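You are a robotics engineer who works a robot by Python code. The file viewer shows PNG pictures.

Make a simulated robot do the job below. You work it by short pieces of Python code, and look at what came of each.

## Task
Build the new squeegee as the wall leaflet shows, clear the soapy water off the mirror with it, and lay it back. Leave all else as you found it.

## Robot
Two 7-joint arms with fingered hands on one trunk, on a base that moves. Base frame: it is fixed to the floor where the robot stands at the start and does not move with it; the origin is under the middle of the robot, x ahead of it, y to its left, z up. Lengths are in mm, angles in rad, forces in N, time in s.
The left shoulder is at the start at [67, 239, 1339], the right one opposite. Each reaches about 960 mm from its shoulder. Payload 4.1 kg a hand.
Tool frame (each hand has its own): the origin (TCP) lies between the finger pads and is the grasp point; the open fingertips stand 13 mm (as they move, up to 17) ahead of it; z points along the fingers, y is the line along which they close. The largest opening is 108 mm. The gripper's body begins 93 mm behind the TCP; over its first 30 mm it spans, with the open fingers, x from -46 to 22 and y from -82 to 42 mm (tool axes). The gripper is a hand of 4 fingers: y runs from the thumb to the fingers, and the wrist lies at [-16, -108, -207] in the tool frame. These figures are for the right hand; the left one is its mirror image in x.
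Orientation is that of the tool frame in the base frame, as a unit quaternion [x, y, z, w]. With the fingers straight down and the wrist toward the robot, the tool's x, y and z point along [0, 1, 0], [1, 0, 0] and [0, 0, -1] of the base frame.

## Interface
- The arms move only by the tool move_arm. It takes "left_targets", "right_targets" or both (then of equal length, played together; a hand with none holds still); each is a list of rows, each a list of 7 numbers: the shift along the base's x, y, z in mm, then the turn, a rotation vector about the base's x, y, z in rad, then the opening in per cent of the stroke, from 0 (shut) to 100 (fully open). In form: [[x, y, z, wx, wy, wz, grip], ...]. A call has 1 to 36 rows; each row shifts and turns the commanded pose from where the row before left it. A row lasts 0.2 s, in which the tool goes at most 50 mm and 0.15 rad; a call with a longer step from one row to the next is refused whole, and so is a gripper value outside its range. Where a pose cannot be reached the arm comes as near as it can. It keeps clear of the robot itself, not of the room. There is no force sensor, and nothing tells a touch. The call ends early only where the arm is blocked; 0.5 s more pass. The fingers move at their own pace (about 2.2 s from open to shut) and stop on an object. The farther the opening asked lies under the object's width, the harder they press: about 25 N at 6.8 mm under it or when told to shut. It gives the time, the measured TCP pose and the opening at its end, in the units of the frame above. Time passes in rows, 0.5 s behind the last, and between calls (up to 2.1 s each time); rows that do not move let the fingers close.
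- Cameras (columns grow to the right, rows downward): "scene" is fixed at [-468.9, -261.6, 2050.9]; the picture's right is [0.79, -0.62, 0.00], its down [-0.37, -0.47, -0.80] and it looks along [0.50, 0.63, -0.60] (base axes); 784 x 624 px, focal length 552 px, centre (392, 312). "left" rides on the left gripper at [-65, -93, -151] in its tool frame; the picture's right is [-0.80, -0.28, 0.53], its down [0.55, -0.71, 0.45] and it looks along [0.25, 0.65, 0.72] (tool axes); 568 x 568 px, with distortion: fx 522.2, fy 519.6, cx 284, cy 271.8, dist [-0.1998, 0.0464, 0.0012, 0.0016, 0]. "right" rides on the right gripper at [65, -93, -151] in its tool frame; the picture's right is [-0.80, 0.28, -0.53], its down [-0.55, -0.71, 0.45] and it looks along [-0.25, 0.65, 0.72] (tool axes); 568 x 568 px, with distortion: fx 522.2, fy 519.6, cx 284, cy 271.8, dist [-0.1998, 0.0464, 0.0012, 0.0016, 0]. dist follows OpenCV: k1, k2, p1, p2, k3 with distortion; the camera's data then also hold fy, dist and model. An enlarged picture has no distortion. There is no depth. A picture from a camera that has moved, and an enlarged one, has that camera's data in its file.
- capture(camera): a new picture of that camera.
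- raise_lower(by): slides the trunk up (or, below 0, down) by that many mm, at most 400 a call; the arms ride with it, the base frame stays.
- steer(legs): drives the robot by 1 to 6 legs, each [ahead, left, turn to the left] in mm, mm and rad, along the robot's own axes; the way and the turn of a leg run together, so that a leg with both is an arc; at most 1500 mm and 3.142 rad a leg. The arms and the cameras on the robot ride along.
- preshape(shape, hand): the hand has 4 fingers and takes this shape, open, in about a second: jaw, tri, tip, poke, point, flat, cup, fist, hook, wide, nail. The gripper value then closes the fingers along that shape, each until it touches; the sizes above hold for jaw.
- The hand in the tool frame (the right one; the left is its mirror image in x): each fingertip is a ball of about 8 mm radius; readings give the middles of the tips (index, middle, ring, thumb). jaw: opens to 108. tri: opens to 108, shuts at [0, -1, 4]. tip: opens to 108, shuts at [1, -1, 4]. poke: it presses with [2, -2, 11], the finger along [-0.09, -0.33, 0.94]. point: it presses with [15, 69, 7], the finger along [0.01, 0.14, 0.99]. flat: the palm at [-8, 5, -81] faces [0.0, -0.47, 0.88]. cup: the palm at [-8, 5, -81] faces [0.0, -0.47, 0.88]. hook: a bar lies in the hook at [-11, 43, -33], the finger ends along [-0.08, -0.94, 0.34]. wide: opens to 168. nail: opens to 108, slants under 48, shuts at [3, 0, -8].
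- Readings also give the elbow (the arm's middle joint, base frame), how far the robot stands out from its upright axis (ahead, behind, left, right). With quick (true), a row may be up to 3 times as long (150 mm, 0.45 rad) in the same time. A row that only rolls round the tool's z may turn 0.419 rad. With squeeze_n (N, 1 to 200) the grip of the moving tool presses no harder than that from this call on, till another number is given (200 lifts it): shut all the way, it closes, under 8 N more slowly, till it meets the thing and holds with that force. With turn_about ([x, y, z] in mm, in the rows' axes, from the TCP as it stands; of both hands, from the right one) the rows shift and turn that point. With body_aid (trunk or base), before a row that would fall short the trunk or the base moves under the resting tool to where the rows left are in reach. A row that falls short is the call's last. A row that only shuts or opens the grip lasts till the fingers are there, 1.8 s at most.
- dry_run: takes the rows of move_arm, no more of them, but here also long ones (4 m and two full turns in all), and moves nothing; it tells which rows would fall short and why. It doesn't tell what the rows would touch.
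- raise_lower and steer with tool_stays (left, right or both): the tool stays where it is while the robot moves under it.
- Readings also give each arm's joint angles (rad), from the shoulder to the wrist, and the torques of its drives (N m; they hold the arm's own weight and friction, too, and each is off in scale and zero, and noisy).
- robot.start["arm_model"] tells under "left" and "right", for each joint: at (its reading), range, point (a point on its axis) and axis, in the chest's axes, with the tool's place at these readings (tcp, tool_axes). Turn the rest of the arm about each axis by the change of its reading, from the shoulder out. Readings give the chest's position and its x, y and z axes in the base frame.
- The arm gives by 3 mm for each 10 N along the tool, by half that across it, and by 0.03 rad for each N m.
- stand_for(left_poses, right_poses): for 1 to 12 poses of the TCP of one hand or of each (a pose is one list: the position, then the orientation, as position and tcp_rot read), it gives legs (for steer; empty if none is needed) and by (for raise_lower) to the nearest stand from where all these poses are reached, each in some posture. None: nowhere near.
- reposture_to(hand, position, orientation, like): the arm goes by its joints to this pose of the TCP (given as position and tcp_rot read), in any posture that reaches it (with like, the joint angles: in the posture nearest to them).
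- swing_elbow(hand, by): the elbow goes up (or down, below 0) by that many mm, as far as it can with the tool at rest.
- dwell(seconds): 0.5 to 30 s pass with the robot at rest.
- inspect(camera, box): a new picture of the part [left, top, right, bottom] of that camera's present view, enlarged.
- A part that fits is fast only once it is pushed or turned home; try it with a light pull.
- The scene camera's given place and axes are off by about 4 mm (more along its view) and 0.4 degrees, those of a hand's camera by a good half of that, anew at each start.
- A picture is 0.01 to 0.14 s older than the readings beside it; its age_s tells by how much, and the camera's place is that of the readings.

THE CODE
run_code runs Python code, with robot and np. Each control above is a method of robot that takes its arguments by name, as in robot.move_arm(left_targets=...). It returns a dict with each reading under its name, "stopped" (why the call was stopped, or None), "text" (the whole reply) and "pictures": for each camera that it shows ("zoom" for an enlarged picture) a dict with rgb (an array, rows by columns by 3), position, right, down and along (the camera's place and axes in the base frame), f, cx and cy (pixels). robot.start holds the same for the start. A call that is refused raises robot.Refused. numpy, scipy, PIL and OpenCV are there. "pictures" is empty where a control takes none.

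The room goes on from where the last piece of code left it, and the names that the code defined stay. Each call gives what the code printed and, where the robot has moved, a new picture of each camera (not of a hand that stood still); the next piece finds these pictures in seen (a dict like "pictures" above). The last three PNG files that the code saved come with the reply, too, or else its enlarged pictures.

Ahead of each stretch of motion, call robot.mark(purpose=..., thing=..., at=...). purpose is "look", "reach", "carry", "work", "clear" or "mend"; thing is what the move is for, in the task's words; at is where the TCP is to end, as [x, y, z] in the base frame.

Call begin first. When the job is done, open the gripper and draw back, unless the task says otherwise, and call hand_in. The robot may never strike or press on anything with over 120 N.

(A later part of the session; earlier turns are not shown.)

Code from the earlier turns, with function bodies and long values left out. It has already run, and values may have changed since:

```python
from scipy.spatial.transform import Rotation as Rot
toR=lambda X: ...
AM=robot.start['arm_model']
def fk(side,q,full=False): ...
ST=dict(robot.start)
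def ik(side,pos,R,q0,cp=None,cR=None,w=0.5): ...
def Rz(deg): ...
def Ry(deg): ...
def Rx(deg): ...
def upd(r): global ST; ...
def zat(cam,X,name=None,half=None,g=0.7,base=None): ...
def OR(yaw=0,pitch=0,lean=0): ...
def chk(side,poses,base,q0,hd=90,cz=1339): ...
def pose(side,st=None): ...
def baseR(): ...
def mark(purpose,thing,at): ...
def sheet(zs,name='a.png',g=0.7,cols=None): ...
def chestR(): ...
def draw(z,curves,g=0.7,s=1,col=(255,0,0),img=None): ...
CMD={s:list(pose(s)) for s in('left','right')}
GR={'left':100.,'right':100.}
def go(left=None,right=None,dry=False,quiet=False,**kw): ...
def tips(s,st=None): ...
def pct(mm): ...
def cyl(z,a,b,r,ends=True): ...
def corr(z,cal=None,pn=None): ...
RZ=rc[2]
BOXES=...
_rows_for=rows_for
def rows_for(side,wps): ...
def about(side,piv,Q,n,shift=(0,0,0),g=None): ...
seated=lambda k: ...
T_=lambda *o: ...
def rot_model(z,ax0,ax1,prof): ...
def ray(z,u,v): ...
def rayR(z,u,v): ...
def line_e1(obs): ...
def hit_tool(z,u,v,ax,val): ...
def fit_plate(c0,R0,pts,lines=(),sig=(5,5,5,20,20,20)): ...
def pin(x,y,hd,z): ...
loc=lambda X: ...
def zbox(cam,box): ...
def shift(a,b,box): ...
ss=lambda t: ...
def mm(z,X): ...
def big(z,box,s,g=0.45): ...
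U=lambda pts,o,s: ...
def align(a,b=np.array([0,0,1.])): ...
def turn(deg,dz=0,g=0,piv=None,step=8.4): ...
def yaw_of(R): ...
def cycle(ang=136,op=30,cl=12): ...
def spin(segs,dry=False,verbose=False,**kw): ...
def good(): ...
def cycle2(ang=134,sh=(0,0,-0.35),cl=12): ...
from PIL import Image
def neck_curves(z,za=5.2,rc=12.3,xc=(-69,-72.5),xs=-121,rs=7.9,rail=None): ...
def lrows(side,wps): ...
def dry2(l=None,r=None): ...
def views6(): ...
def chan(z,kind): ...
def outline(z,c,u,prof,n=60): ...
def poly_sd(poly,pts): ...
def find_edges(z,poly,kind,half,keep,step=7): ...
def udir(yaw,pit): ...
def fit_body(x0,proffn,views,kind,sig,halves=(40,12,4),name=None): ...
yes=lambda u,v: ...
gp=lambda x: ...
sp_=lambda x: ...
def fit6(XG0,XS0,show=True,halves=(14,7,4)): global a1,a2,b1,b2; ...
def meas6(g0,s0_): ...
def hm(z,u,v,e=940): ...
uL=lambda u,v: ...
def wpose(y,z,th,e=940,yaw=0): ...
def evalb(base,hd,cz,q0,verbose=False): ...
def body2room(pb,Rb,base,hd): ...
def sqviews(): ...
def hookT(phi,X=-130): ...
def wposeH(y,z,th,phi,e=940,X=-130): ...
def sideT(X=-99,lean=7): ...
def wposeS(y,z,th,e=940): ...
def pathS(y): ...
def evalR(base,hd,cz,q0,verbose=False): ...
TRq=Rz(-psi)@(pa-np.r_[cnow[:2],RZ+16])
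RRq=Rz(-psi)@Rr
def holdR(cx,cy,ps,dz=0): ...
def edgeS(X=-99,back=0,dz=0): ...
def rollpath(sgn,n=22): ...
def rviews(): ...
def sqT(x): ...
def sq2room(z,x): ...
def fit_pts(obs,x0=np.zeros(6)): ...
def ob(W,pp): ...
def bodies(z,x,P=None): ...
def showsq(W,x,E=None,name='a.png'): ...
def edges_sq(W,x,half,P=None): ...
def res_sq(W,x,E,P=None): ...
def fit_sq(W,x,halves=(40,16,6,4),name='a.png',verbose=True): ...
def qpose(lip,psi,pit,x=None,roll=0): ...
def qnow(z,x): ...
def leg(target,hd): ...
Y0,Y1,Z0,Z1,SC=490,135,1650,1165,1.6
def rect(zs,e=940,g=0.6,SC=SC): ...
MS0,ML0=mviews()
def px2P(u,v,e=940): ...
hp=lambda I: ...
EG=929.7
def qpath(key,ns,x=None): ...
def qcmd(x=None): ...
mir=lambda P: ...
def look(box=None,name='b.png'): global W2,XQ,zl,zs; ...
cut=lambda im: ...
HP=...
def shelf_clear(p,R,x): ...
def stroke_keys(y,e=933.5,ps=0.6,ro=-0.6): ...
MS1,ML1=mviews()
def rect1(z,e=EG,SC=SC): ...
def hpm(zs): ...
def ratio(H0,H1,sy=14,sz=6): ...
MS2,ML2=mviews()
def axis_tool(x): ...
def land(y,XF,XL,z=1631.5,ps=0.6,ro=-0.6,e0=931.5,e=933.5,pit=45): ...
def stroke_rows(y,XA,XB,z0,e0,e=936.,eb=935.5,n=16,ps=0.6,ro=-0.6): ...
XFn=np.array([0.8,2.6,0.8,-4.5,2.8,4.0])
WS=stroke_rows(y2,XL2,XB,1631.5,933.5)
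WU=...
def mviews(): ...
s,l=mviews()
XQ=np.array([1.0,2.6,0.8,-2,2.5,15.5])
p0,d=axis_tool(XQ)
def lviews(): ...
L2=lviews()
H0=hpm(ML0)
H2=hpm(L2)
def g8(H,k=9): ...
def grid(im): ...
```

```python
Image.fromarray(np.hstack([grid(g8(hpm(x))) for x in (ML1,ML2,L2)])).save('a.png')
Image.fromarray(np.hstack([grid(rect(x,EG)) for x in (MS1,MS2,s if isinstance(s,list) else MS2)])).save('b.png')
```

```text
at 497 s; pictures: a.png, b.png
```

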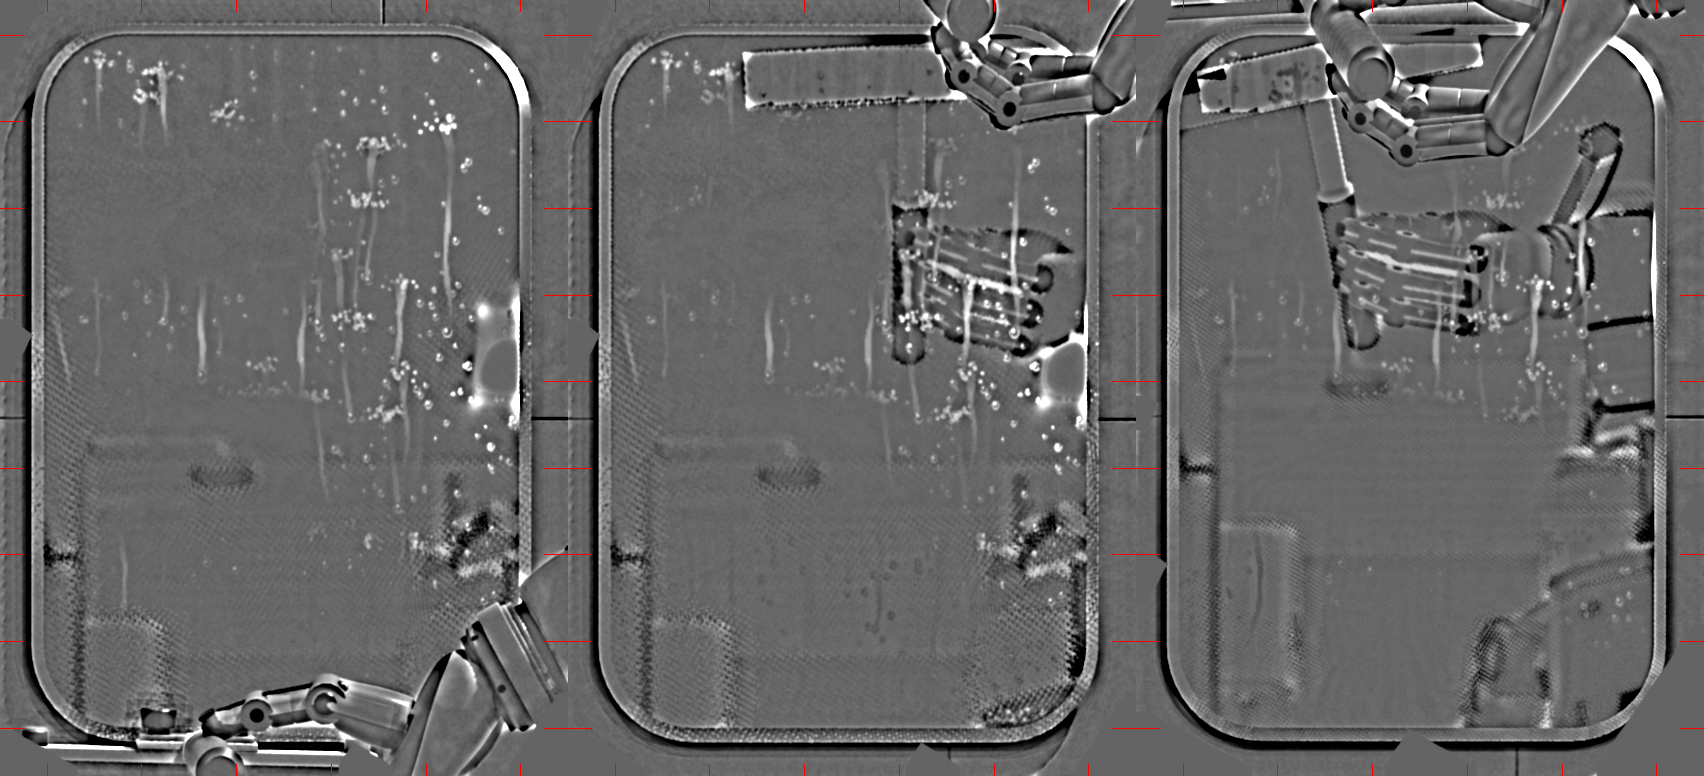

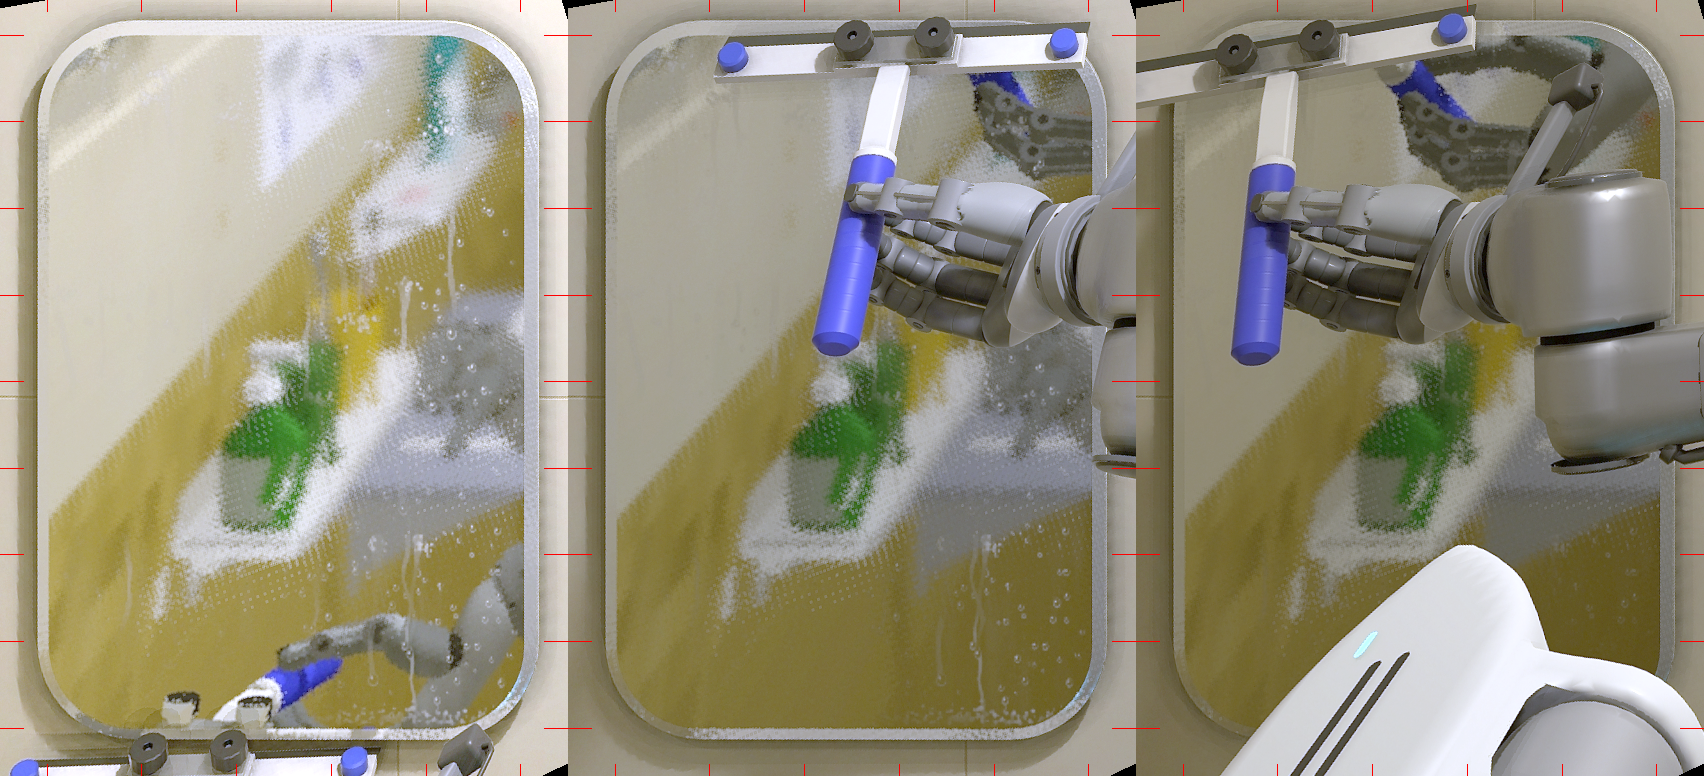

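```python
print(TRq,RZ,'\n',RRq.round(3),'\n',OR(0,2,14).round(3));print(BOXES)
print(ST['left_joint angles'],ST['right_joint angles'],AM['left']['range'])
My=np.diag([1,-1,1.]);Mx=np.diag([-1,1,1.])
RLq=My@OR(0,0,12)@Mx;TLq=np.array([-43,0,9.3])
print(RLq.round(3),np.linalg.det(RLq))
def sqframe(P,psi,pit,roll=0):
    A=Rz(psi)@Ry(-pit)@Rx(roll);return np.array(P,float)-A@[-43,0,5],A
def handsat(c,A,x):
    o,B=sqT(x);Rr_=A@B.T
    return (c+A@TLq,A@RLq),(c-Rr_@o,Rr_)
XT=np.array([0,0.3,0.5,-3,2.7,-2.5])
b,h=baseR();cp,cR=chestR()
rgL=np.array(AM['left']['range']);rgR=np.array(AM['right']['range'])
res=[]
for bx,by,bz in[(520,0,1300),(520,-80,1300),(580,-80,1350),(580,0,1250),(620,-120,1300),(500,-60,1200)]:
  P=np.r_[b+Rz(h)[:2,:2]@[bx,by],bz]
  for psi in(20,40,60):
    for pit in(15,45):
        c,A=sqframe(P,psi,pit);(pl_,Rl_),(pr_,Rr_)=handsat(c,A,XT)
        ql,el_=ik('left',pl_,Rl_,np.array(ST['left_joint angles']),cp=cp,cR=cR,w=1);qr,er_=ik('right',pr_,Rr_,np.array(ST['right_joint angles']),cp=cp,cR=cR,w=1)
        mL=np.min(np.minimum(ql-rgL[:,0],rgL[:,1]-ql));mR=np.min(np.minimum(qr-rgR[:,0],rgR[:,1]-qr))
        eL=cp+cR@fk('left',ql,True)[2][3]
        print((bx,by,bz),psi,pit,P.round(),'L',ql.round(1),round(el_),round(mL,2),eL.round(),'R',qr.round(1),round(er_),round(mR,2))
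```

```text
[-37.49  -0.19   9.55] 807.6534141622261 
 [[-0.97 -0.   -0.24]
 [-0.01  1.    0.03]
 [ 0.24  0.04 -0.97]] 
 [[-0.97  0.   -0.24]
 [-0.01  1.    0.03]
 [ 0.24  0.04 -0.97]]
{'shelfA': ([-537, 568, 1035], [-265, 665, 1270]), 'shelfB': ([-127, 535, 940], [330, 665, 1170]), 'wall': ([-2000, 662, 0], [2000, 900, 2500]), 'table': ([-715, 363, 770], [-213, 665, 799.7])}
[-0.087, 0.635, -0.487, 1.838, -0.241, 0.684, 0.82] [1.613, 1.564, -1.583, 1.81, 0.572, -0.483, -2.616] [[-1.15192, 2.96706], [-0.40143, 2.56563], [-2.56563, 2.56563], [0.03491, 2.51327], [-2.86234, 2.86234], [-2.00713, 2.00713], [-3.00197, 3.00197]]
[[ 0.98  0.   -0.21]
 [ 0.   -1.   -0.  ]
 [-0.21  0.   -0.98]] 0.9999999999999998
(520, 0, 1300) 20 15 [ 322.  361. 1300.] L [ 1.4  0.7 -1.1  1.5 -1.   1.4  2. ] 0 0.61 [ -32.  511. 1434.] R [ 2.1  0.5 -2.5  2.5 -0.3 -1.2 -0.8] 18 0.02
(520, 0, 1300) 20 45 [ 322.  361. 1300.] L [ 1.2  0.9 -0.9  1.9 -1.3  1.1  1.9] 0 0.64 [-114.  515. 1379.] R [ 1.1  0.7 -1.7  2.5 -0.4 -1.6 -2.3] 0 0.03
(520, 0, 1300) 40 15 [ 322.  361. 1300.] L [ 1.4  0.8 -1.1  1.7 -1.2  1.2  2.3] 0 0.66 [ -61.  516. 1435.] R [ 1.6  1.1 -2.1  2.5 -0.4 -0.7 -1.6] 0 0.02
(520, 0, 1300) 40 45 [ 322.  361. 1300.] L [ 1.1  0.8 -0.6  2.  -1.7  1.2  2.4] 0 0.5 [ -93.  505. 1333.] R [ 1.   1.  -1.6  2.5 -0.4 -0.9 -2.4] 0 0.06
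(520, 0, 1300) 60 15 [ 322.  361. 1300.] L [ 1.3  0.8 -0.9  1.8 -1.4  1.2  2.8] 0 0.2 [ -73.  517. 1416.] R [ 1.3  1.2 -1.7  2.5  0.5 -0.2 -2.7] 0 0.05
(520, 0, 1300) 60 45 [ 322.  361. 1300.] L [ 1.3  0.9 -1.2  2.5  0.9 -1.1  0.3] 0 0.04 [-102.  519. 1434.] R [ 0.9  1.1 -1.4  2.3 -0.1 -0.3 -2.8] 0 0.18
(520, -80, 1300) 20 15 [ 388.  317. 1300.] L [ 1.5  0.6 -1.2  1.4 -1.   1.3  2. ] 0 0.69 [  36.  491. 1449.] R [ 1.9  1.  -2.5  2.5 -0.6 -1.  -1.1] 33 0.02
(520, -80, 1300) 20 45 [ 388.  317. 1300.] L [ 1.2  0.7 -0.9  1.8 -1.4  1.1  2. ] 0 0.72 [ -35.  508. 1381.] R [ 1.7  0.8 -2.5  2.5 -0.5 -1.6 -1.6] 15 0.02
(520, -80, 1300) 40 15 [ 388.  317. 1300.] L [ 1.5  0.7 -1.1  1.6 -1.2  1.1  2.4] 0 0.6 [  10.  501. 1452.] R [ 1.5  1.4 -2.1  2.5 -0.5 -0.4 -1.6] 0 0.02
(520, -80, 1300) 40 45 [ 388.  317. 1300.] L [ 1.1  0.5 -0.7  1.9 -1.9  1.3  2.5] 0 0.52 [  -5.  486. 1320.] R [ 0.8  1.3 -1.5  2.5 -0.5 -0.7 -2.4] 0 0.05
(520, -80, 1300) 60 15 [ 388.  317. 1300.] L [ 1.4  0.6 -1.   1.7 -1.5  1.2  2.9] 0 0.1 [   3.  502. 1421.] R [ 1.5  1.5 -2.   2.4  0.4  0.1 -2.7] 0 0.08
(520, -80, 1300) 60 45 [ 388.  317. 1300.] L [ 1.4  0.7 -1.2  2.4  0.8 -1.2  0.4] 0 0.16 [ -10.  506. 1433.] R [ 0.7  1.3 -1.2  2.3  0.  -0.1 -3. ] 0 0.05
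(580, -80, 1350) 20 15 [ 422.  366. 1350.] L [ 1.6  0.5 -1.2  1.1 -0.9  1.5  1.9] 0 0.55 [  65.  476. 1482.] R [ 2.1  1.1 -2.5  2.5 -0.3 -0.8 -1.1] 0 0.02
(580, -80, 1350) 20 45 [ 422.  366. 1350.] L [ 1.4  0.7 -1.   1.6 -1.2  1.1  1.8] 0 0.94 [ -20.  509. 1437.] R [ 1.6  1.1 -2.1  2.5 -0.3 -1.3 -1.9] 0 0.02
(580, -80, 1350) 40 15 [ 422.  366. 1350.] L [ 1.6  0.6 -1.2  1.3 -1.   1.2  2.2] 0 0.77 [  33.  490. 1488.] R [ 1.4  1.4 -1.6  2.5  0.3 -0.4 -2.3] 0 0.02
(580, -80, 1350) 40 45 [ 422.  366. 1350.] L [ 1.3  0.6 -0.8  1.7 -1.7  1.2  2.4] 0 0.64 [  -7.  504. 1406.] R [ 1.   1.3 -1.4  2.4 -0.2 -0.6 -2.5] 0 0.12
(580, -80, 1350) 60 15 [ 422.  366. 1350.] L [ 1.6  0.7 -1.1  1.4 -1.3  1.1  2.7] 0 0.31 [  14.  496. 1489.] R [ 1.8  1.4 -2.2  2.2  0.3  0.3 -2.4] 0 0.27
(580, -80, 1350) 60 45 [ 422.  366. 1350.] L [ 1.5  0.7 -1.1  2.2  1.  -1.2  0.2] 0 0.34 [ -10.  506. 1462.] R [ 1.   1.4 -1.3  2.2  0.2 -0.  -3. ] 0 0.05
(580, 0, 1250) 20 15 [ 355.  411. 1250.] L [ 1.4  0.7 -1.2  1.3 -1.   1.4  1.8] 0 0.6 [  -7.  505. 1414.] R [ 1.1  0.8 -1.6  2.4 -0.  -1.2 -2. ] 0 0.11
(580, 0, 1250) 20 45 [ 355.  411. 1250.] L [ 1.1  0.8 -0.9  1.7 -1.3  1.   1.6] 0 0.84 [ -99.  511. 1359.] R [ 1.   0.7 -1.7  2.3 -0.4 -1.3 -2.3] 0 0.25
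(580, 0, 1250) 40 15 [ 355.  411. 1250.] L [ 1.3  0.7 -1.1  1.4 -1.2  1.2  2.1] 0 0.8 [ -40.  512. 1413.] R [ 1.   1.  -1.5  2.4  0.1 -0.6 -2.3] 0 0.15
(580, 0, 1250) 40 45 [ 355.  411. 1250.] L [ 1.   0.7 -0.7  1.8 -1.7  1.1  2.2] 0 0.69 [ -93.  499. 1314.] R [ 0.9  0.9 -1.5  2.2 -0.4 -0.7 -2.5] 0 0.31
(580, 0, 1250) 60 15 [ 355.  411. 1250.] L [ 1.3  0.8 -1.   1.6 -1.4  1.1  2.6] 0 0.4 [ -59.  514. 1398.] R [ 1.3  1.1 -1.8  2.2  0.5 -0.1 -2.7] 0 0.27
(580, 0, 1250) 60 45 [ 355.  411. 1250.] L [ 1.3  0.9 -1.2  2.3  0.8 -1.   0.1] 0 0.22 [-100.  517. 1401.] R [ 0.8  1.  -1.3  2.1 -0.  -0.2 -2.9] 0 0.06
(620, -120, 1300) 20 15 [ 477.  377. 1300.] L [ 1.6  0.4 -1.3  0.9 -0.9  1.4  1.7] 0 0.56 [ 116.  446. 1461.] R [ 1.1  1.2 -1.5  2.5  0.1 -0.8 -2.1] 0 0.06
(620, -120, 1300) 20 45 [ 477.  377. 1300.] L [ 1.4  0.6 -1.1  1.4 -1.2  1.   1.7] 0 0.99 [  23.  495. 1417.] R [ 1.   1.1 -1.6  2.3 -0.4 -1.  -2.3] 0 0.18
(620, -120, 1300) 40 15 [ 477.  377. 1300.] L [ 1.6  0.5 -1.3  1.1 -1.   1.2  2.1] 0 0.81 [  81.  469. 1466.] R [ 1.2  1.4 -1.6  2.3  0.4 -0.2 -2.5] 0 0.17
(620, -120, 1300) 40 45 [ 477.  377. 1300.] L [ 1.3  0.5 -0.9  1.5 -1.7  1.1  2.3] 0 0.74 [  29.  489. 1380.] R [ 0.7  1.2 -1.2  2.2 -0.2 -0.4 -2.6] 0 0.3
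(620, -120, 1300) 60 15 [ 477.  377. 1300.] L [ 1.6  0.5 -1.2  1.2 -1.2  1.   2.6] 0 0.43 [  59.  480. 1472.] R [ 1.6  1.4 -2.1  2.   0.3  0.4 -2.5] 0 0.44
(620, -120, 1300) 60 45 [ 477.  377. 1300.] L [ 1.4  0.6 -1.2  2.   0.9 -1.1  0.1] 0 0.52 [  30.  493. 1424.] R [ 0.9  1.3 -1.4  2.   0.2  0.2 -3. ] 0 0.02
(500, -60, 1200) 20 15 [ 360.  311. 1200.] L [ 1.3  0.6 -1.2  1.5 -1.2  1.2  2. ] 0 0.78 [   7.  497. 1380.] R [ 1.5  0.8 -2.4  2.5 -0.5 -1.3 -1.3] 0 0.02
(500, -60, 1200) 20 45 [ 360.  311. 1200.] L [ 1.   0.6 -0.8  1.9 -1.6  1.1  1.9] 0 0.64 [ -70.  485. 1282.] R [ 0.8  0.9 -1.8  2.3 -0.7 -1.3 -2.3] 0 0.17
(500, -60, 1200) 40 15 [ 360.  311. 1200.] L [ 1.2  0.6 -1.1  1.7 -1.4  1.1  2.4] 0 0.59 [ -18.  501. 1363.] R [ 0.7  1.2 -1.5  2.5 -0.2 -0.6 -2.3] 0 0.03
(500, -60, 1200) 40 45 [ 360.  311. 1200.] L [ 1.3  0.8 -1.5  2.4  0.7 -0.7  0.1] 0 0.16 [ -72.  517. 1415.] R [ 0.6  1.1 -1.5  2.3 -0.8 -0.6 -2.3] 0 0.24
(500, -60, 1200) 60 15 [ 360.  311. 1200.] L [ 1.2  0.7 -1.1  2.2  1.3 -1.1  0.2] 0 0.33 [ -43.  506. 1364.] R [ 1.   1.3 -1.7  2.4  0.3 -0.1 -2.8] 0 0.14
(500, -60, 1200) 60 45 [ 360.  311. 1200.] L [ 1.2  0.7 -1.3  2.4  0.5 -1.2  0.3] 0 0.12 [ -39.  497. 1329.] R [ 0.4  1.1 -1.2  2.2 -0.2 -0.1 -3. ] 0 0.02
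at 497 s; pictures: none, as the robot has not moved
```

```python
RLq=My@RRq@Mx;TLq=np.array([-41,0.2,9.55])
def sqframe(P,psi,pit,roll=0):
    A=Rz(psi)@Ry(-pit)@Rx(roll);return np.array(P,float)-A@[-41,0,5],A
def spheres(side,p,R,gap=None):
    s=1 if side=='right' else -1
    S_=[([-16,-108,-207],58),([-14,-75,-165],48),([-12,-45,-125],40),([65,-93,-151],22),([45,-100,-180],14),([9,33,-82],13),([-10,33,-82],13),([-30,31,-84],13),([-12,5,-95],28),([-12,-40,-85],22),([-7,-45,-45],13),([-3,-33,-20],11)]+[(c,r_+2) for c,r_ in HP[:6]]
    out=[(p+R@(np.array(c,float)*[s,1,1]),r_) for c,r_ in S_]
    g=(gap or 20)/2+8
    tp_=[[9,g,4],[-10,g,4],[-28,g if side=='right' else 62,0],[-1,-g,3]]
    return out+[(p+R@(np.array(c,float)*[s,1,1]),8.5) for c in tp_]
def sq_spheres(c,A):
    return [(c+A@[xx,0,4.7],12.4) for xx in range(-175,-65,12)]+[(c+A@[4,yy,0],15) for yy in range(-100,101,20)]+[(c+A@[0,yy,20],12) for yy in(25,-25)]
def mind(S1_,S2_): return min(np.linalg.norm(a-b_)-ra_-rb_ for a,ra_ in S1_ for b_,rb_ in S2_)
def poses_of(side,wps):
    rows=_rows_for(side,wps)[0];q,Q=CMD[side];q=np.array(q,float);out=[]
    for r_ in rows:
        q=q+toR(r_[:3]);Q=Rot.from_rotvec(toR(r_[3:6])).as_matrix()@Q;out.append((q,Q))
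    return out
PH=np.array([520,372,1320.]);psH,ptH=30,38
cH,AH=sqframe(PH,psH,ptH)
Xn=XQ.copy();Xn[5]+=2;Xn[1]+=0.8
(pLH,RLH),(pRH,RRH)=handsat(cH,AH,Xn);_,(pRT,RRT)=handsat(cH,AH,XT)
upH=-RLH[:,2]
WR=[(CMD['right'][0]+[-45,0,-12],None,None,2),(pRH,RRH,None,10)]
def slerp(Ra_,Rb_,f): return Rot.from_rotvec(f*Rot.from_matrix(Rb_@Ra_.T).as_rotvec()).as_matrix()@Ra_
R0l=CMD['left'][1];print(np.degrees(np.linalg.norm(Rot.from_matrix(RLH@R0l.T).as_rotvec())))
WLf=[(np.array([300,385,1330.]),slerp(R0l,RLH,0.55),pct(40),8),(pLH+upH*110+[-25,0,0],slerp(R0l,RLH,0.9),None,5),(pLH+upH*28,RLH,None,3)]
PL_=poses_of('left',WLf);PR_=poses_of('right',WR);print(len(PL_),len(PR_));PR_+= [PR_[-1]]*(len(PL_)-len(PR_))
o_,B_=sqT(Xn)
print([ (round(mind(spheres('left',*a,gap=40),spheres('right',*c))),round(mind(spheres('left',*a,gap=40),sq_spheres(c[0]+c[1]@o_,c[1]@B_)))) for a,c in zip(PL_,PR_)])
print('final',mind(spheres('left',pLH,RLH,40),spheres('right',pRH,RRH)),mind(spheres('left',pLH,RLH,40),spheres('right',pRT,RRT,38)))
chk('left',{str(i):w for i,w in enumerate(PL_+[(pLH,RLH)]) if i%2==0},b,ST['left_joint angles'],hd=h,cz=cp[2])
chk('right',{str(i):w for i,w in enumerate(PR_[:12]+[(pRT,RRT)]) if i%3==0},b,ST['right_joint angles'],hd=h,cz=cp[2])
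go(left=WLf,right=WR,dry=True);
```

```text
83.13315257542816
16 12
[(588, 577), (538, 525), (481, 460), (427, 396), (372, 335), (318, 278), (267, 226), (215, 184), (156, 138), (108, 116), (91, 106), (94, 94), (104, 88), (80, 58), (61, 29), (48, 1)]
final 34.229783122038114 34.202959072020626
0          [-0.    0.7  -0.52  1.87 -0.28  0.61  0.87] err 0.0 marg 0.64 elb [-309.  273. 1121.] wr [ -24.  452. 1118.] a6 [ 0.18 -0.61 -0.77]
2          [ 0.18  0.87 -0.63  1.99 -0.36  0.45  1.01] err 0.0 marg 0.52 elb [-308.  349. 1172.] wr [   6.  464. 1204.] a6 [ 0.07 -0.39 -0.92]
4          [ 0.47  1.04 -0.79  2.06 -0.42  0.34  1.18] err 0.0 marg 0.46 elb [-289.  426. 1252.] wr [  41.  472. 1292.] a6 [-0.03 -0.11 -0.99]
6          [ 0.85  1.16 -1.03  2.06 -0.49  0.31  1.4 ] err 0.0 marg 0.45 elb [-253.  482. 1353.] wr [  81.  473. 1380.] a6 [-0.07  0.23 -0.97]
8          [ 1.28  1.13 -1.27  1.97 -0.59  0.38  1.63] err 0.0 marg 0.55 elb [-187.  509. 1447.] wr [ 144.  466. 1460.] a6 [-0.04  0.55 -0.83]
10         [ 1.6   0.98 -1.43  1.77 -0.65  0.52  1.78] err 0.0 marg 0.74 elb [-101.  508. 1522.] wr [ 228.  450. 1532.] a6 [ 0.01  0.75 -0.66]
12         [ 1.82  0.78 -1.51  1.5  -0.64  0.74  1.81] err 0.0 marg 1.01 elb [ -14.  480. 1577.] wr [ 316.  428. 1599.] a6 [ 0.03  0.84 -0.54]
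14         [ 1.8   0.64 -1.56  1.34 -0.66  0.79  1.73] err 0.0 marg 1.0 elb [  35.  470. 1558.] wr [ 367.  431. 1561.] a6 [-0.03  0.85 -0.53]
16         [ 1.75  0.53 -1.59  1.21 -0.67  0.8   1.65] err 0.0 marg 0.94 elb [  69.  461. 1528.] wr [ 402.  437. 1516.] a6 [-0.09  0.84 -0.53]
0          [ 1.59  1.54 -1.57  1.84  0.51 -0.53 -2.55] err 0.0 marg 0.45 elb [ 638. -191. 1549.] wr [ 689.  146. 1570.] a6 [0.25 0.14 0.96]
3          [ 1.41  1.56 -1.49  2.05  0.23 -0.6  -2.3 ] err 0.0 marg 0.46 elb [ 643. -203. 1524.] wr [ 625.  136. 1510.] a6 [0.04 0.25 0.97]
6          [ 1.17  1.5  -1.42  2.19 -0.12 -0.67 -2.06] err 0.0 marg 0.32 elb [ 651. -198. 1479.] wr [ 562.  123. 1428.] a6 [-0.16  0.3   0.94]
9          [ 0.97  1.36 -1.41  2.26 -0.41 -0.77 -1.93] err 0.0 marg 0.26 elb [ 657. -175. 1413.] wr [ 501.  114. 1344.] a6 [-0.26  0.26  0.93]
12         [ 1.07  1.37 -1.55  2.23 -0.35 -0.46 -2.11] err 0.0 marg 0.29 elb [ 658. -167. 1430.] wr [ 511.  120. 1335.] a6 [-0.25  0.36  0.9 ]
clearance left (np.float64(18.609193356465312), 'wrist', 'shelfB')
16 rows; every row is in reach
left fingertips at the last pose, as now bent (base frame): [[453.0, 412.0, 1345.0], [466.0, 424.0, 1352.0], [478.0, 431.0, 1363.0], [431.0, 455.0, 1348.0]]
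right fingertips at the last pose, as now bent (base frame): [[437.0, 419.0, 1277.0], [423.0, 417.0, 1267.0], [410.0, 411.0, 1255.0], [414.0, 401.0, 1298.0]]
at 497 s; pictures: scene
```

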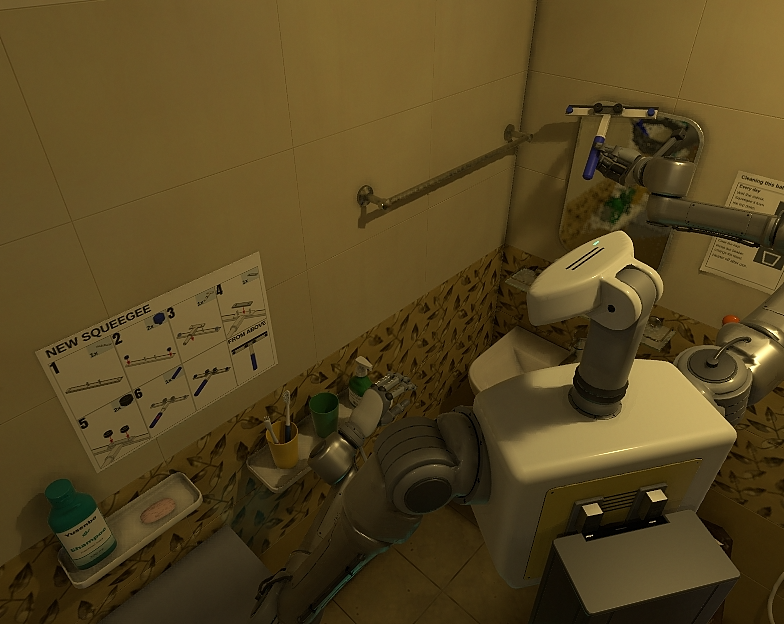

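```python
WLf=[(np.array([290,360,1330.]),slerp(R0l,RLH,0.55),pct(40),7),(pLH+upH*105+[-25,-5,0],slerp(R0l,RLH,0.92),None,5),(pLH+upH*32,RLH,None,3)]
go(left=WLf,right=WR,dry=True)
mark('mend','squeegee, to grip it anew',pLH+upH*32)
r=upd(robot.preshape(shape='tri',hand='left'));GR['left']=100
go(left=WLf,right=WR)
XQ=Xn.copy();W2=rviews();XQ=fit_sq(W2,XQ,halves=(90,40,16,6,4),name='a.png');print(qnow(W2['col'],XQ))
```

```text
clearance left (np.float64(24.066675585066193), 'wrist', 'shelfB')
15 rows; every row is in reach
left fingertips at the last pose, as now bent (base frame): [[452.0, 411.0, 1348.0], [465.0, 423.0, 1356.0], [477.0, 430.0, 1367.0], [430.0, 454.0, 1352.0]]
right fingertips at the last pose, as now bent (base frame): [[437.0, 419.0, 1277.0], [423.0, 417.0, 1267.0], [410.0, 411.0, 1255.0], [414.0, 401.0, 1298.0]]
clearance left (np.float64(24.066675585066193), 'wrist', 'shelfB')
left t 502.0 tcp [ 502.88  364.37 1353.7 ] err [-2.81 -0.81  0.89] rot err mrad [-5.53 -1.63 12.86] gap 37.8 
   q [ 1.85  0.61 -1.7   1.35 -0.56  0.72  1.66] tau [20.49  8.14 11.2  -2.39  1.73 -0.71  0.2 ] elbow [  49.  463. 1575.]
right t 502.0 tcp [ 479.6   340.55 1284.3 ] err [-2.6  -1.33  2.92] rot err mrad [-0.14 -1.9   6.97] gap 20.1 
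   q [ 0.82  1.23 -1.42  2.28 -0.62 -0.83 -1.91] tau [16.37 10.36  8.38  4.86 -1.28 -0.59 -0.14] elbow [ 654. -156. 1361.]
["left joints allow a turn about the tool's z of: [6.283, -2.094]", "right joints allow a turn about the tool's z of: [5.934, -2.967]"]
in hand [-0.36  4.59  0.34 -4.28  4.32 16.86] rms 0.69 [51, 87, 2, 20]
(array([ 566.29,  401.26, 1349.99]), np.float64(30.969069187449715), np.float64(36.952496893160294), np.float64(0.3095390706172921))
at 503 s; pictures: scene, right, left, a.png
```

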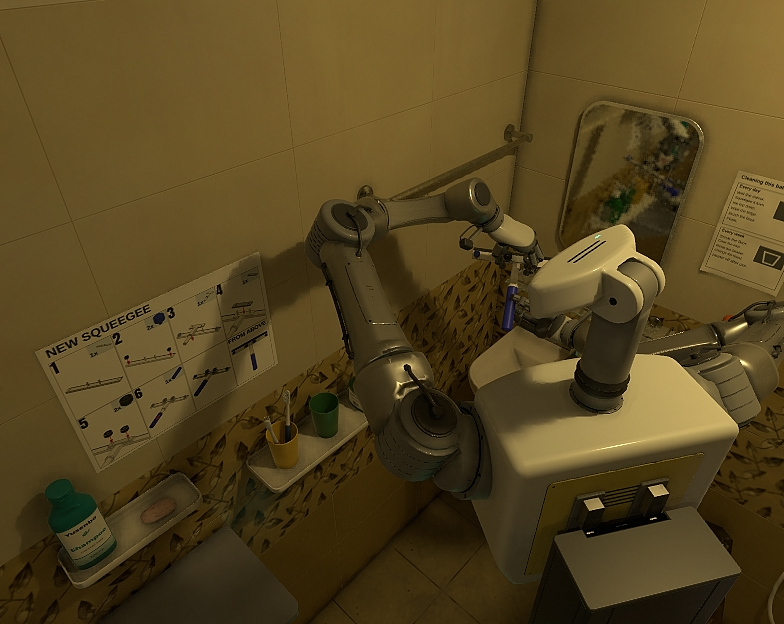

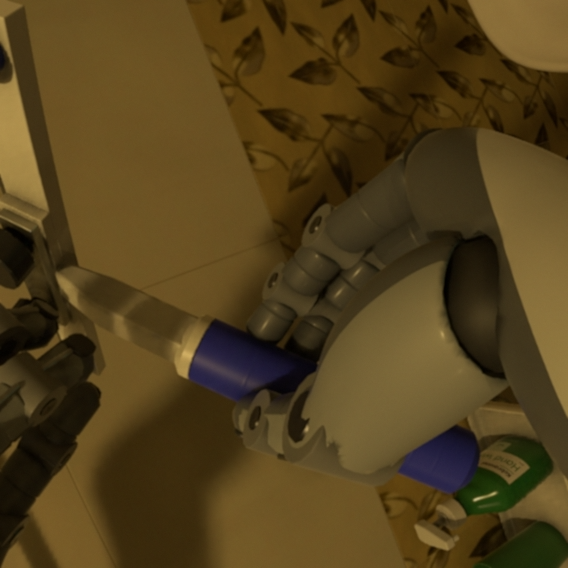

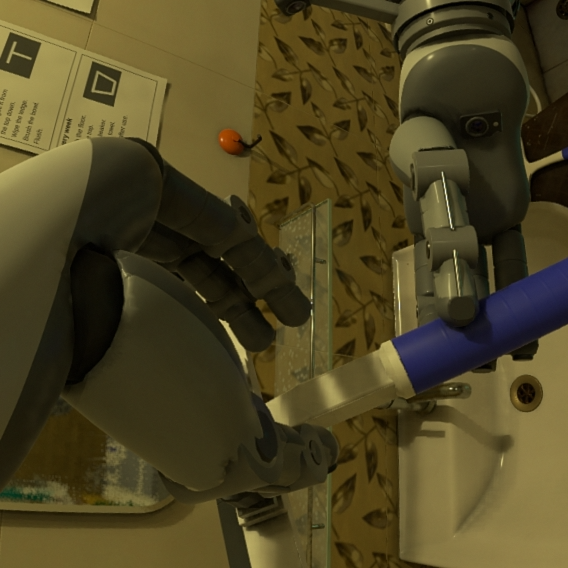

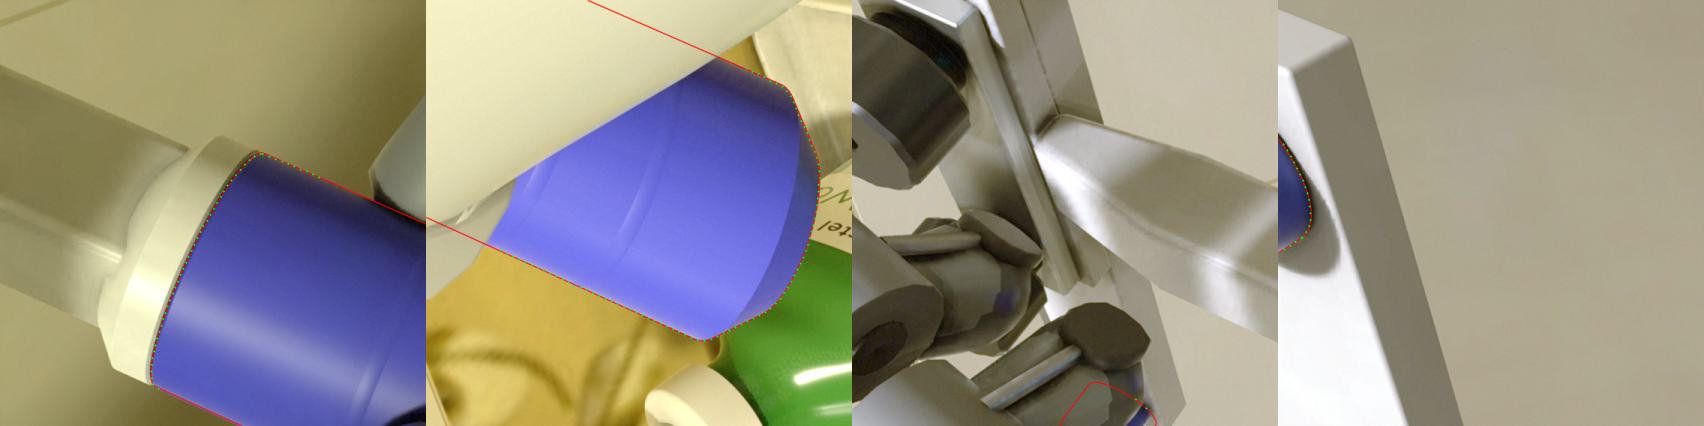

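```python
c,A=sq2room(W2['col'],XQ)
zl=zat('left',c+A@[-60,0,5],half=95);zr=zat('right',c+A@[-42,0,20],half=95)
def sqcurves(z,c,A,za=4.7):
    P=lambda *v:c+A@np.array(v,float)
    cu=cyl(z,P(-69,0,za),P(-73.5,0,za),12.3)+cyl(z,P(-74,0,za),P(-120,0,za),12.3)
    for s in(1,-1): cu+=[np.array([P(-28,8.5*s,za+6.5),P(-66,8.5*s,za+6.5),P(-66,8.5*s,za-6.5),P(-28,8.5*s,za-6.5)])]
    return cu
def balls(z,side):
    out=[];cam=toR(corr(z)['position'])
    for t in tips(side):
        d=t-cam;d/=np.linalg.norm(d);u=np.cross(d,[0,0,1]);u/=np.linalg.norm(u);v=np.cross(d,u)
        out.append(np.array([t+8*(u*np.cos(a)+v*np.sin(a)) for a in np.linspace(0,2*np.pi,24)]))
    return out
sheet([draw(zl,sqcurves(zl,c,A)+balls(zl,'right')),draw(zr,sqcurves(zr,c,A)+balls(zr,'left'))],'a.png',g=0.55)
```

```text
at 503 s; pictures: a.png
```

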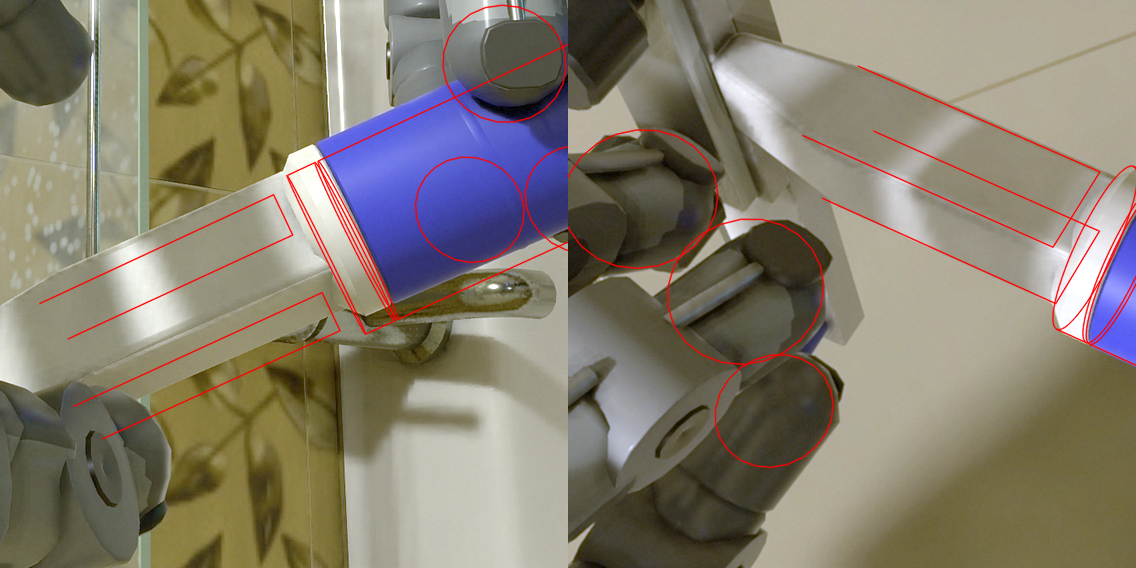

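```python
pl_,Rl_=pose('left');eP=pl_-CMD['left'][0];eR=Rl_@CMD['left'][1].T
tgt=c+A@(TLq+[0,-0.9,1.7]);Rt=Rot.from_rotvec(A[:,2]*np.radians(0.7)).as_matrix()@A@RLq
mark('mend','squeegee, to grip it anew',tgt)
go(left=[(tgt-eP,eR.T@Rt,pct(34),3),(None,None,pct(8),1)],squeeze_n=200)
print(ST['left_fingertips'],ST['right_fingertips'],ST['right_finger_gap'])
W2=rviews();c,A=sq2room(W2['col'],XQ)
zl=zat('left',c+A@[-60,0,5],half=95);zr=zat('right',c+A@[-52,0,10],half=95)
sheet([draw(zl,sqcurves(zl,c,A)),draw(zr,sqcurves(zr,c,A)+balls(zr,'left'))],'a.png',g=0.55)
```

```text
left t 506.3 tcp [ 511.61  369.34 1327.6 ] err [-5.32 -0.5   1.8 ] rot err mrad [-0.87 -2.   11.08] gap 15.2 
   q [ 1.83  0.56 -1.71  1.31 -0.56  0.7   1.65] tau [20.4   7.36  9.25 -1.31  1.64  0.35  0.39] elbow [  59.  462. 1562.]
["left joints allow a turn about the tool's z of: [6.283, -1.745]"]
[[-10.2, 14.0, 4.5], [8.6, 15.2, 2.9], [27.9, -4.5, -70.9], [-0.2, -14.7, 1.0]] [[8.7, 15.3, 4.8], [-9.5, 15.4, 4.2], [-26.8, 15.0, -0.1], [-1.2, -17.1, 2.0]] 19.3
at 506 s; pictures: scene, left, a.png
```

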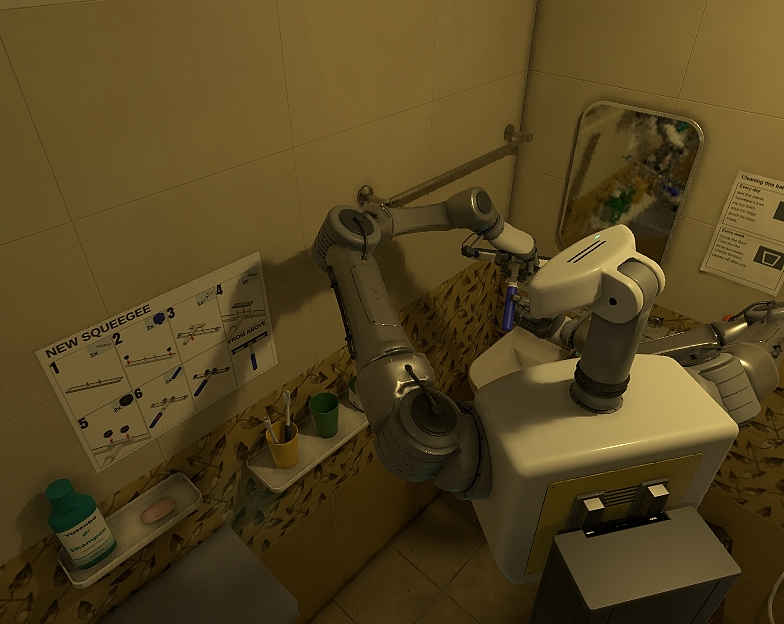

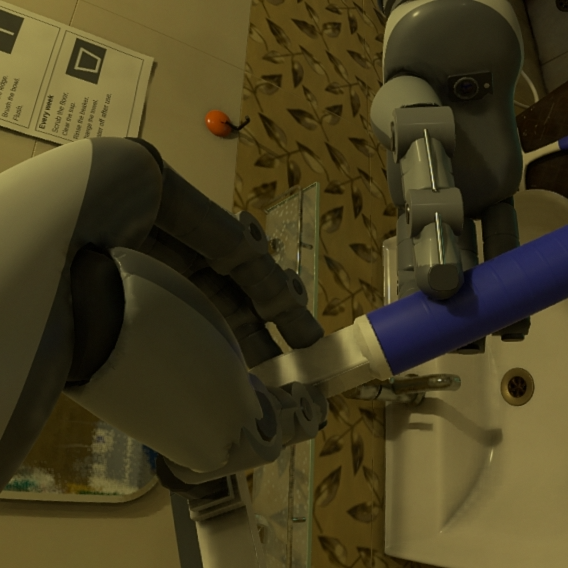

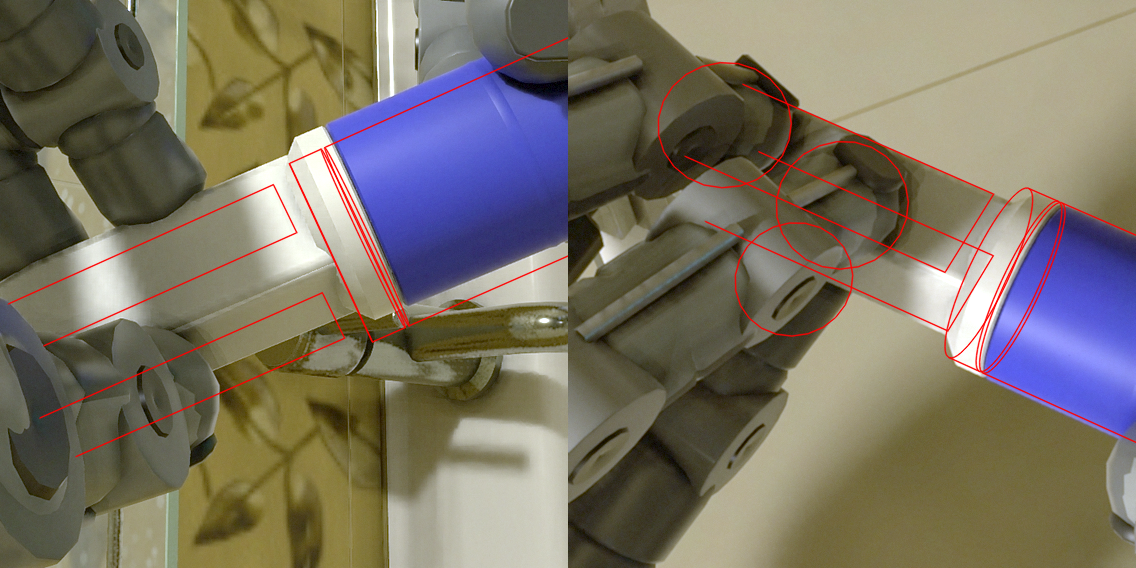

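```python
XQ=fit_sq(W2,XQ,halves=(16,6,4),name='b.png');c,A=sq2room(W2['col'],XQ)
print(((tips('left')-c)@A-[0,-1.9,1.9]).round(1))
zr=zbox('right',[60,260,200,400]);zl=zbox('left',[220,290,360,430])
sheet([zl,draw(zr,balls(zr,'left'))],'a.png',g=0.5)
```

```text
in hand [-0.74  4.88  0.51 -4.55  4.14 16.39] rms 0.73 [50, 87, 0, 20]
[[-51.2 -11.8   8.6]
 [-32.5 -12.8   5.6]
 [  3.9   9.3  71.9]
 [-41.   17.1   8.7]]
at 506 s; pictures: b.png, a.png
```

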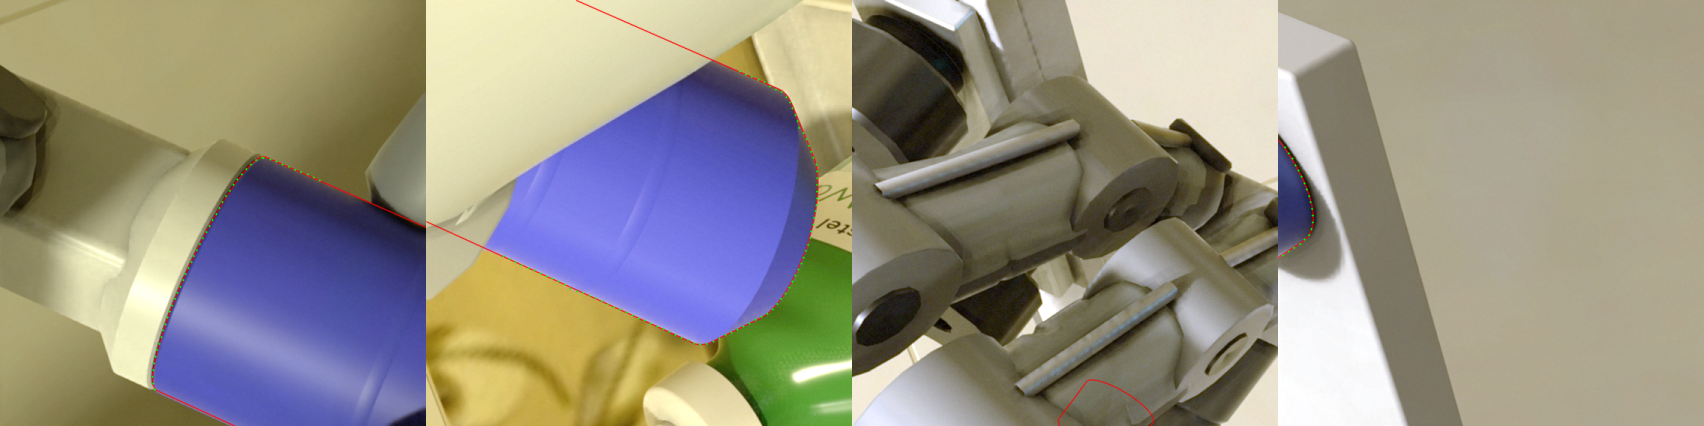

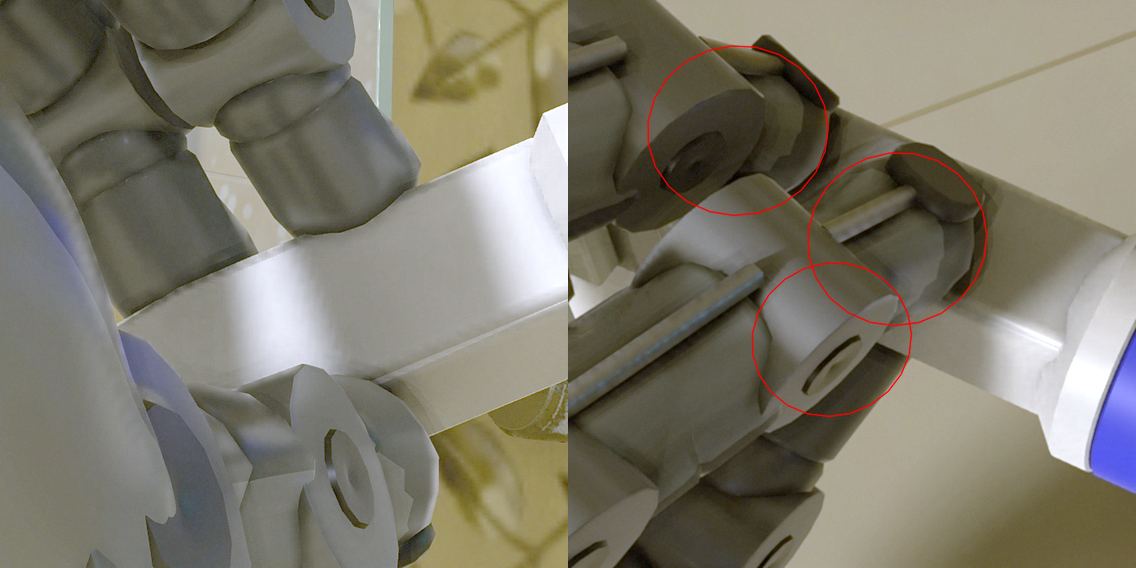

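```python
def theta(z,z1=1380.,zb=1190.,t0=45.,t1=65.): return t0+(t1-t0)*max(0,(z1-z)/(z1-zb))**2
cp,cR=chestR()
for ro in(-12,-3,6,14):
    X_=np.array([0,0.3,1.5,ro,-6,-1.5]);print('roll',ro)
    for y in(270,360):
        q=np.array([1.5,1.75,-1.5,1.9,0.6,-0.5,-2.6]);out=[]
        for z in(1632,1550,1450,1350,1265,1230,1190):
            p,R=qpose((935,y,z),0.6,90-theta(z),x=X_,roll=-0.6);q,e=ik('right',p,R,q,cp=cp,cR=cR,w=1)
            out.append((z,q[[0,4,5,6]].round(2).tolist(),round(e),shelf_clear(p,R,X_)))
        print(' ',y,out[0],out[2],out[4],out[6], 'wrist',(p+R@[-16,-108,-207]).round())
```

```text
roll -12
  270 (1632, [2.37, 1.04, -0.01, -2.91], 0, np.float64(391.5)) (1450, [0.57, 0.29, -0.08, -2.55], 0, np.float64(209.6)) (1265, [0.31, 0.18, -0.02, -2.65], 0, np.float64(42.9)) (1190, [0.34, 0.29, 0.05, -2.55], 0, np.float64(5.9)) wrist [ 769.   43. 1199.]
  360 (1632, [1.83, 1.1, -0.17, -2.98], 0, np.float64(391.5)) (1450, [0.89, 0.4, -0.17, -2.66], 0, np.float64(209.6)) (1265, [0.57, 0.26, -0.08, -2.7], 0, np.float64(42.9)) (1190, [0.59, 0.39, -0.01, -2.61], 0, np.float64(5.9)) wrist [ 769.  133. 1199.]
roll -3
  270 (1632, [2.45, 1.14, -0.25, -2.98], 0, np.float64(404.2)) (1450, [1.09, 0.0, -0.16, -2.12], 0, np.float64(222.4)) (1265, [0.5, -0.26, -0.12, -2.04], 0, np.float64(53.9)) (1190, [0.51, -0.16, -0.02, -1.97], 0, np.float64(14.3)) wrist [ 756.   56. 1230.]
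  360 (1632, [1.89, 1.13, -0.4, -2.98], 0, np.float64(404.2)) (1450, [1.17, 0.36, -0.31, -2.47], 0, np.float64(222.4)) (1265, [0.73, 0.08, -0.23, -2.35], 0, np.float64(53.9)) (1190, [0.75, 0.23, -0.13, -2.29], 0, np.float64(14.3)) wrist [ 756.  146. 1230.]
roll 6
  270 (1632, [2.46, 1.18, -0.48, -2.98], 0, np.float64(405.5)) (1450, [1.69, 0.22, -0.33, -2.21], 0, np.float64(226.2)) (1265, [1.02, -0.31, -0.27, -1.73], 0, np.float64(59.9)) (1190, [0.93, -0.25, -0.11, -1.65], 0, np.float64(20.4)) wrist [ 744.   74. 1260.]
  360 (1632, [1.93, 1.16, -0.63, -2.98], 0, np.float64(405.5)) (1450, [1.43, 0.49, -0.48, -2.48], 0, np.float64(226.2)) (1265, [1.01, 0.15, -0.38, -2.22], 0, np.float64(59.9)) (1190, [1.02, 0.31, -0.25, -2.19], 0, np.float64(20.4)) wrist [ 744.  164. 1260.]
roll 14
  270 (1632, [2.41, 1.21, -0.69, -2.98], 0, np.float64(405.5)) (1450, [1.89, 0.47, -0.52, -2.38], 0, np.float64(226.2)) (1265, [1.35, -0.0, -0.41, -1.9], 0, np.float64(65.9)) (1190, [1.29, 0.08, -0.23, -1.84], 0, np.float64(26.7)) wrist [ 734.   94. 1284.]
  360 (1632, [1.96, 1.18, -0.82, -2.98], 0, np.float64(405.5)) (1450, [1.57, 0.64, -0.65, -2.55], 0, np.float64(226.2)) (1265, [1.21, 0.34, -0.53, -2.26], 0, np.float64(65.9)) (1190, [1.22, 0.54, -0.37, -2.28], 0, np.float64(26.7)) wrist [ 734.  184. 1284.]
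at 506 s; pictures: none, as the robot has not moved
```

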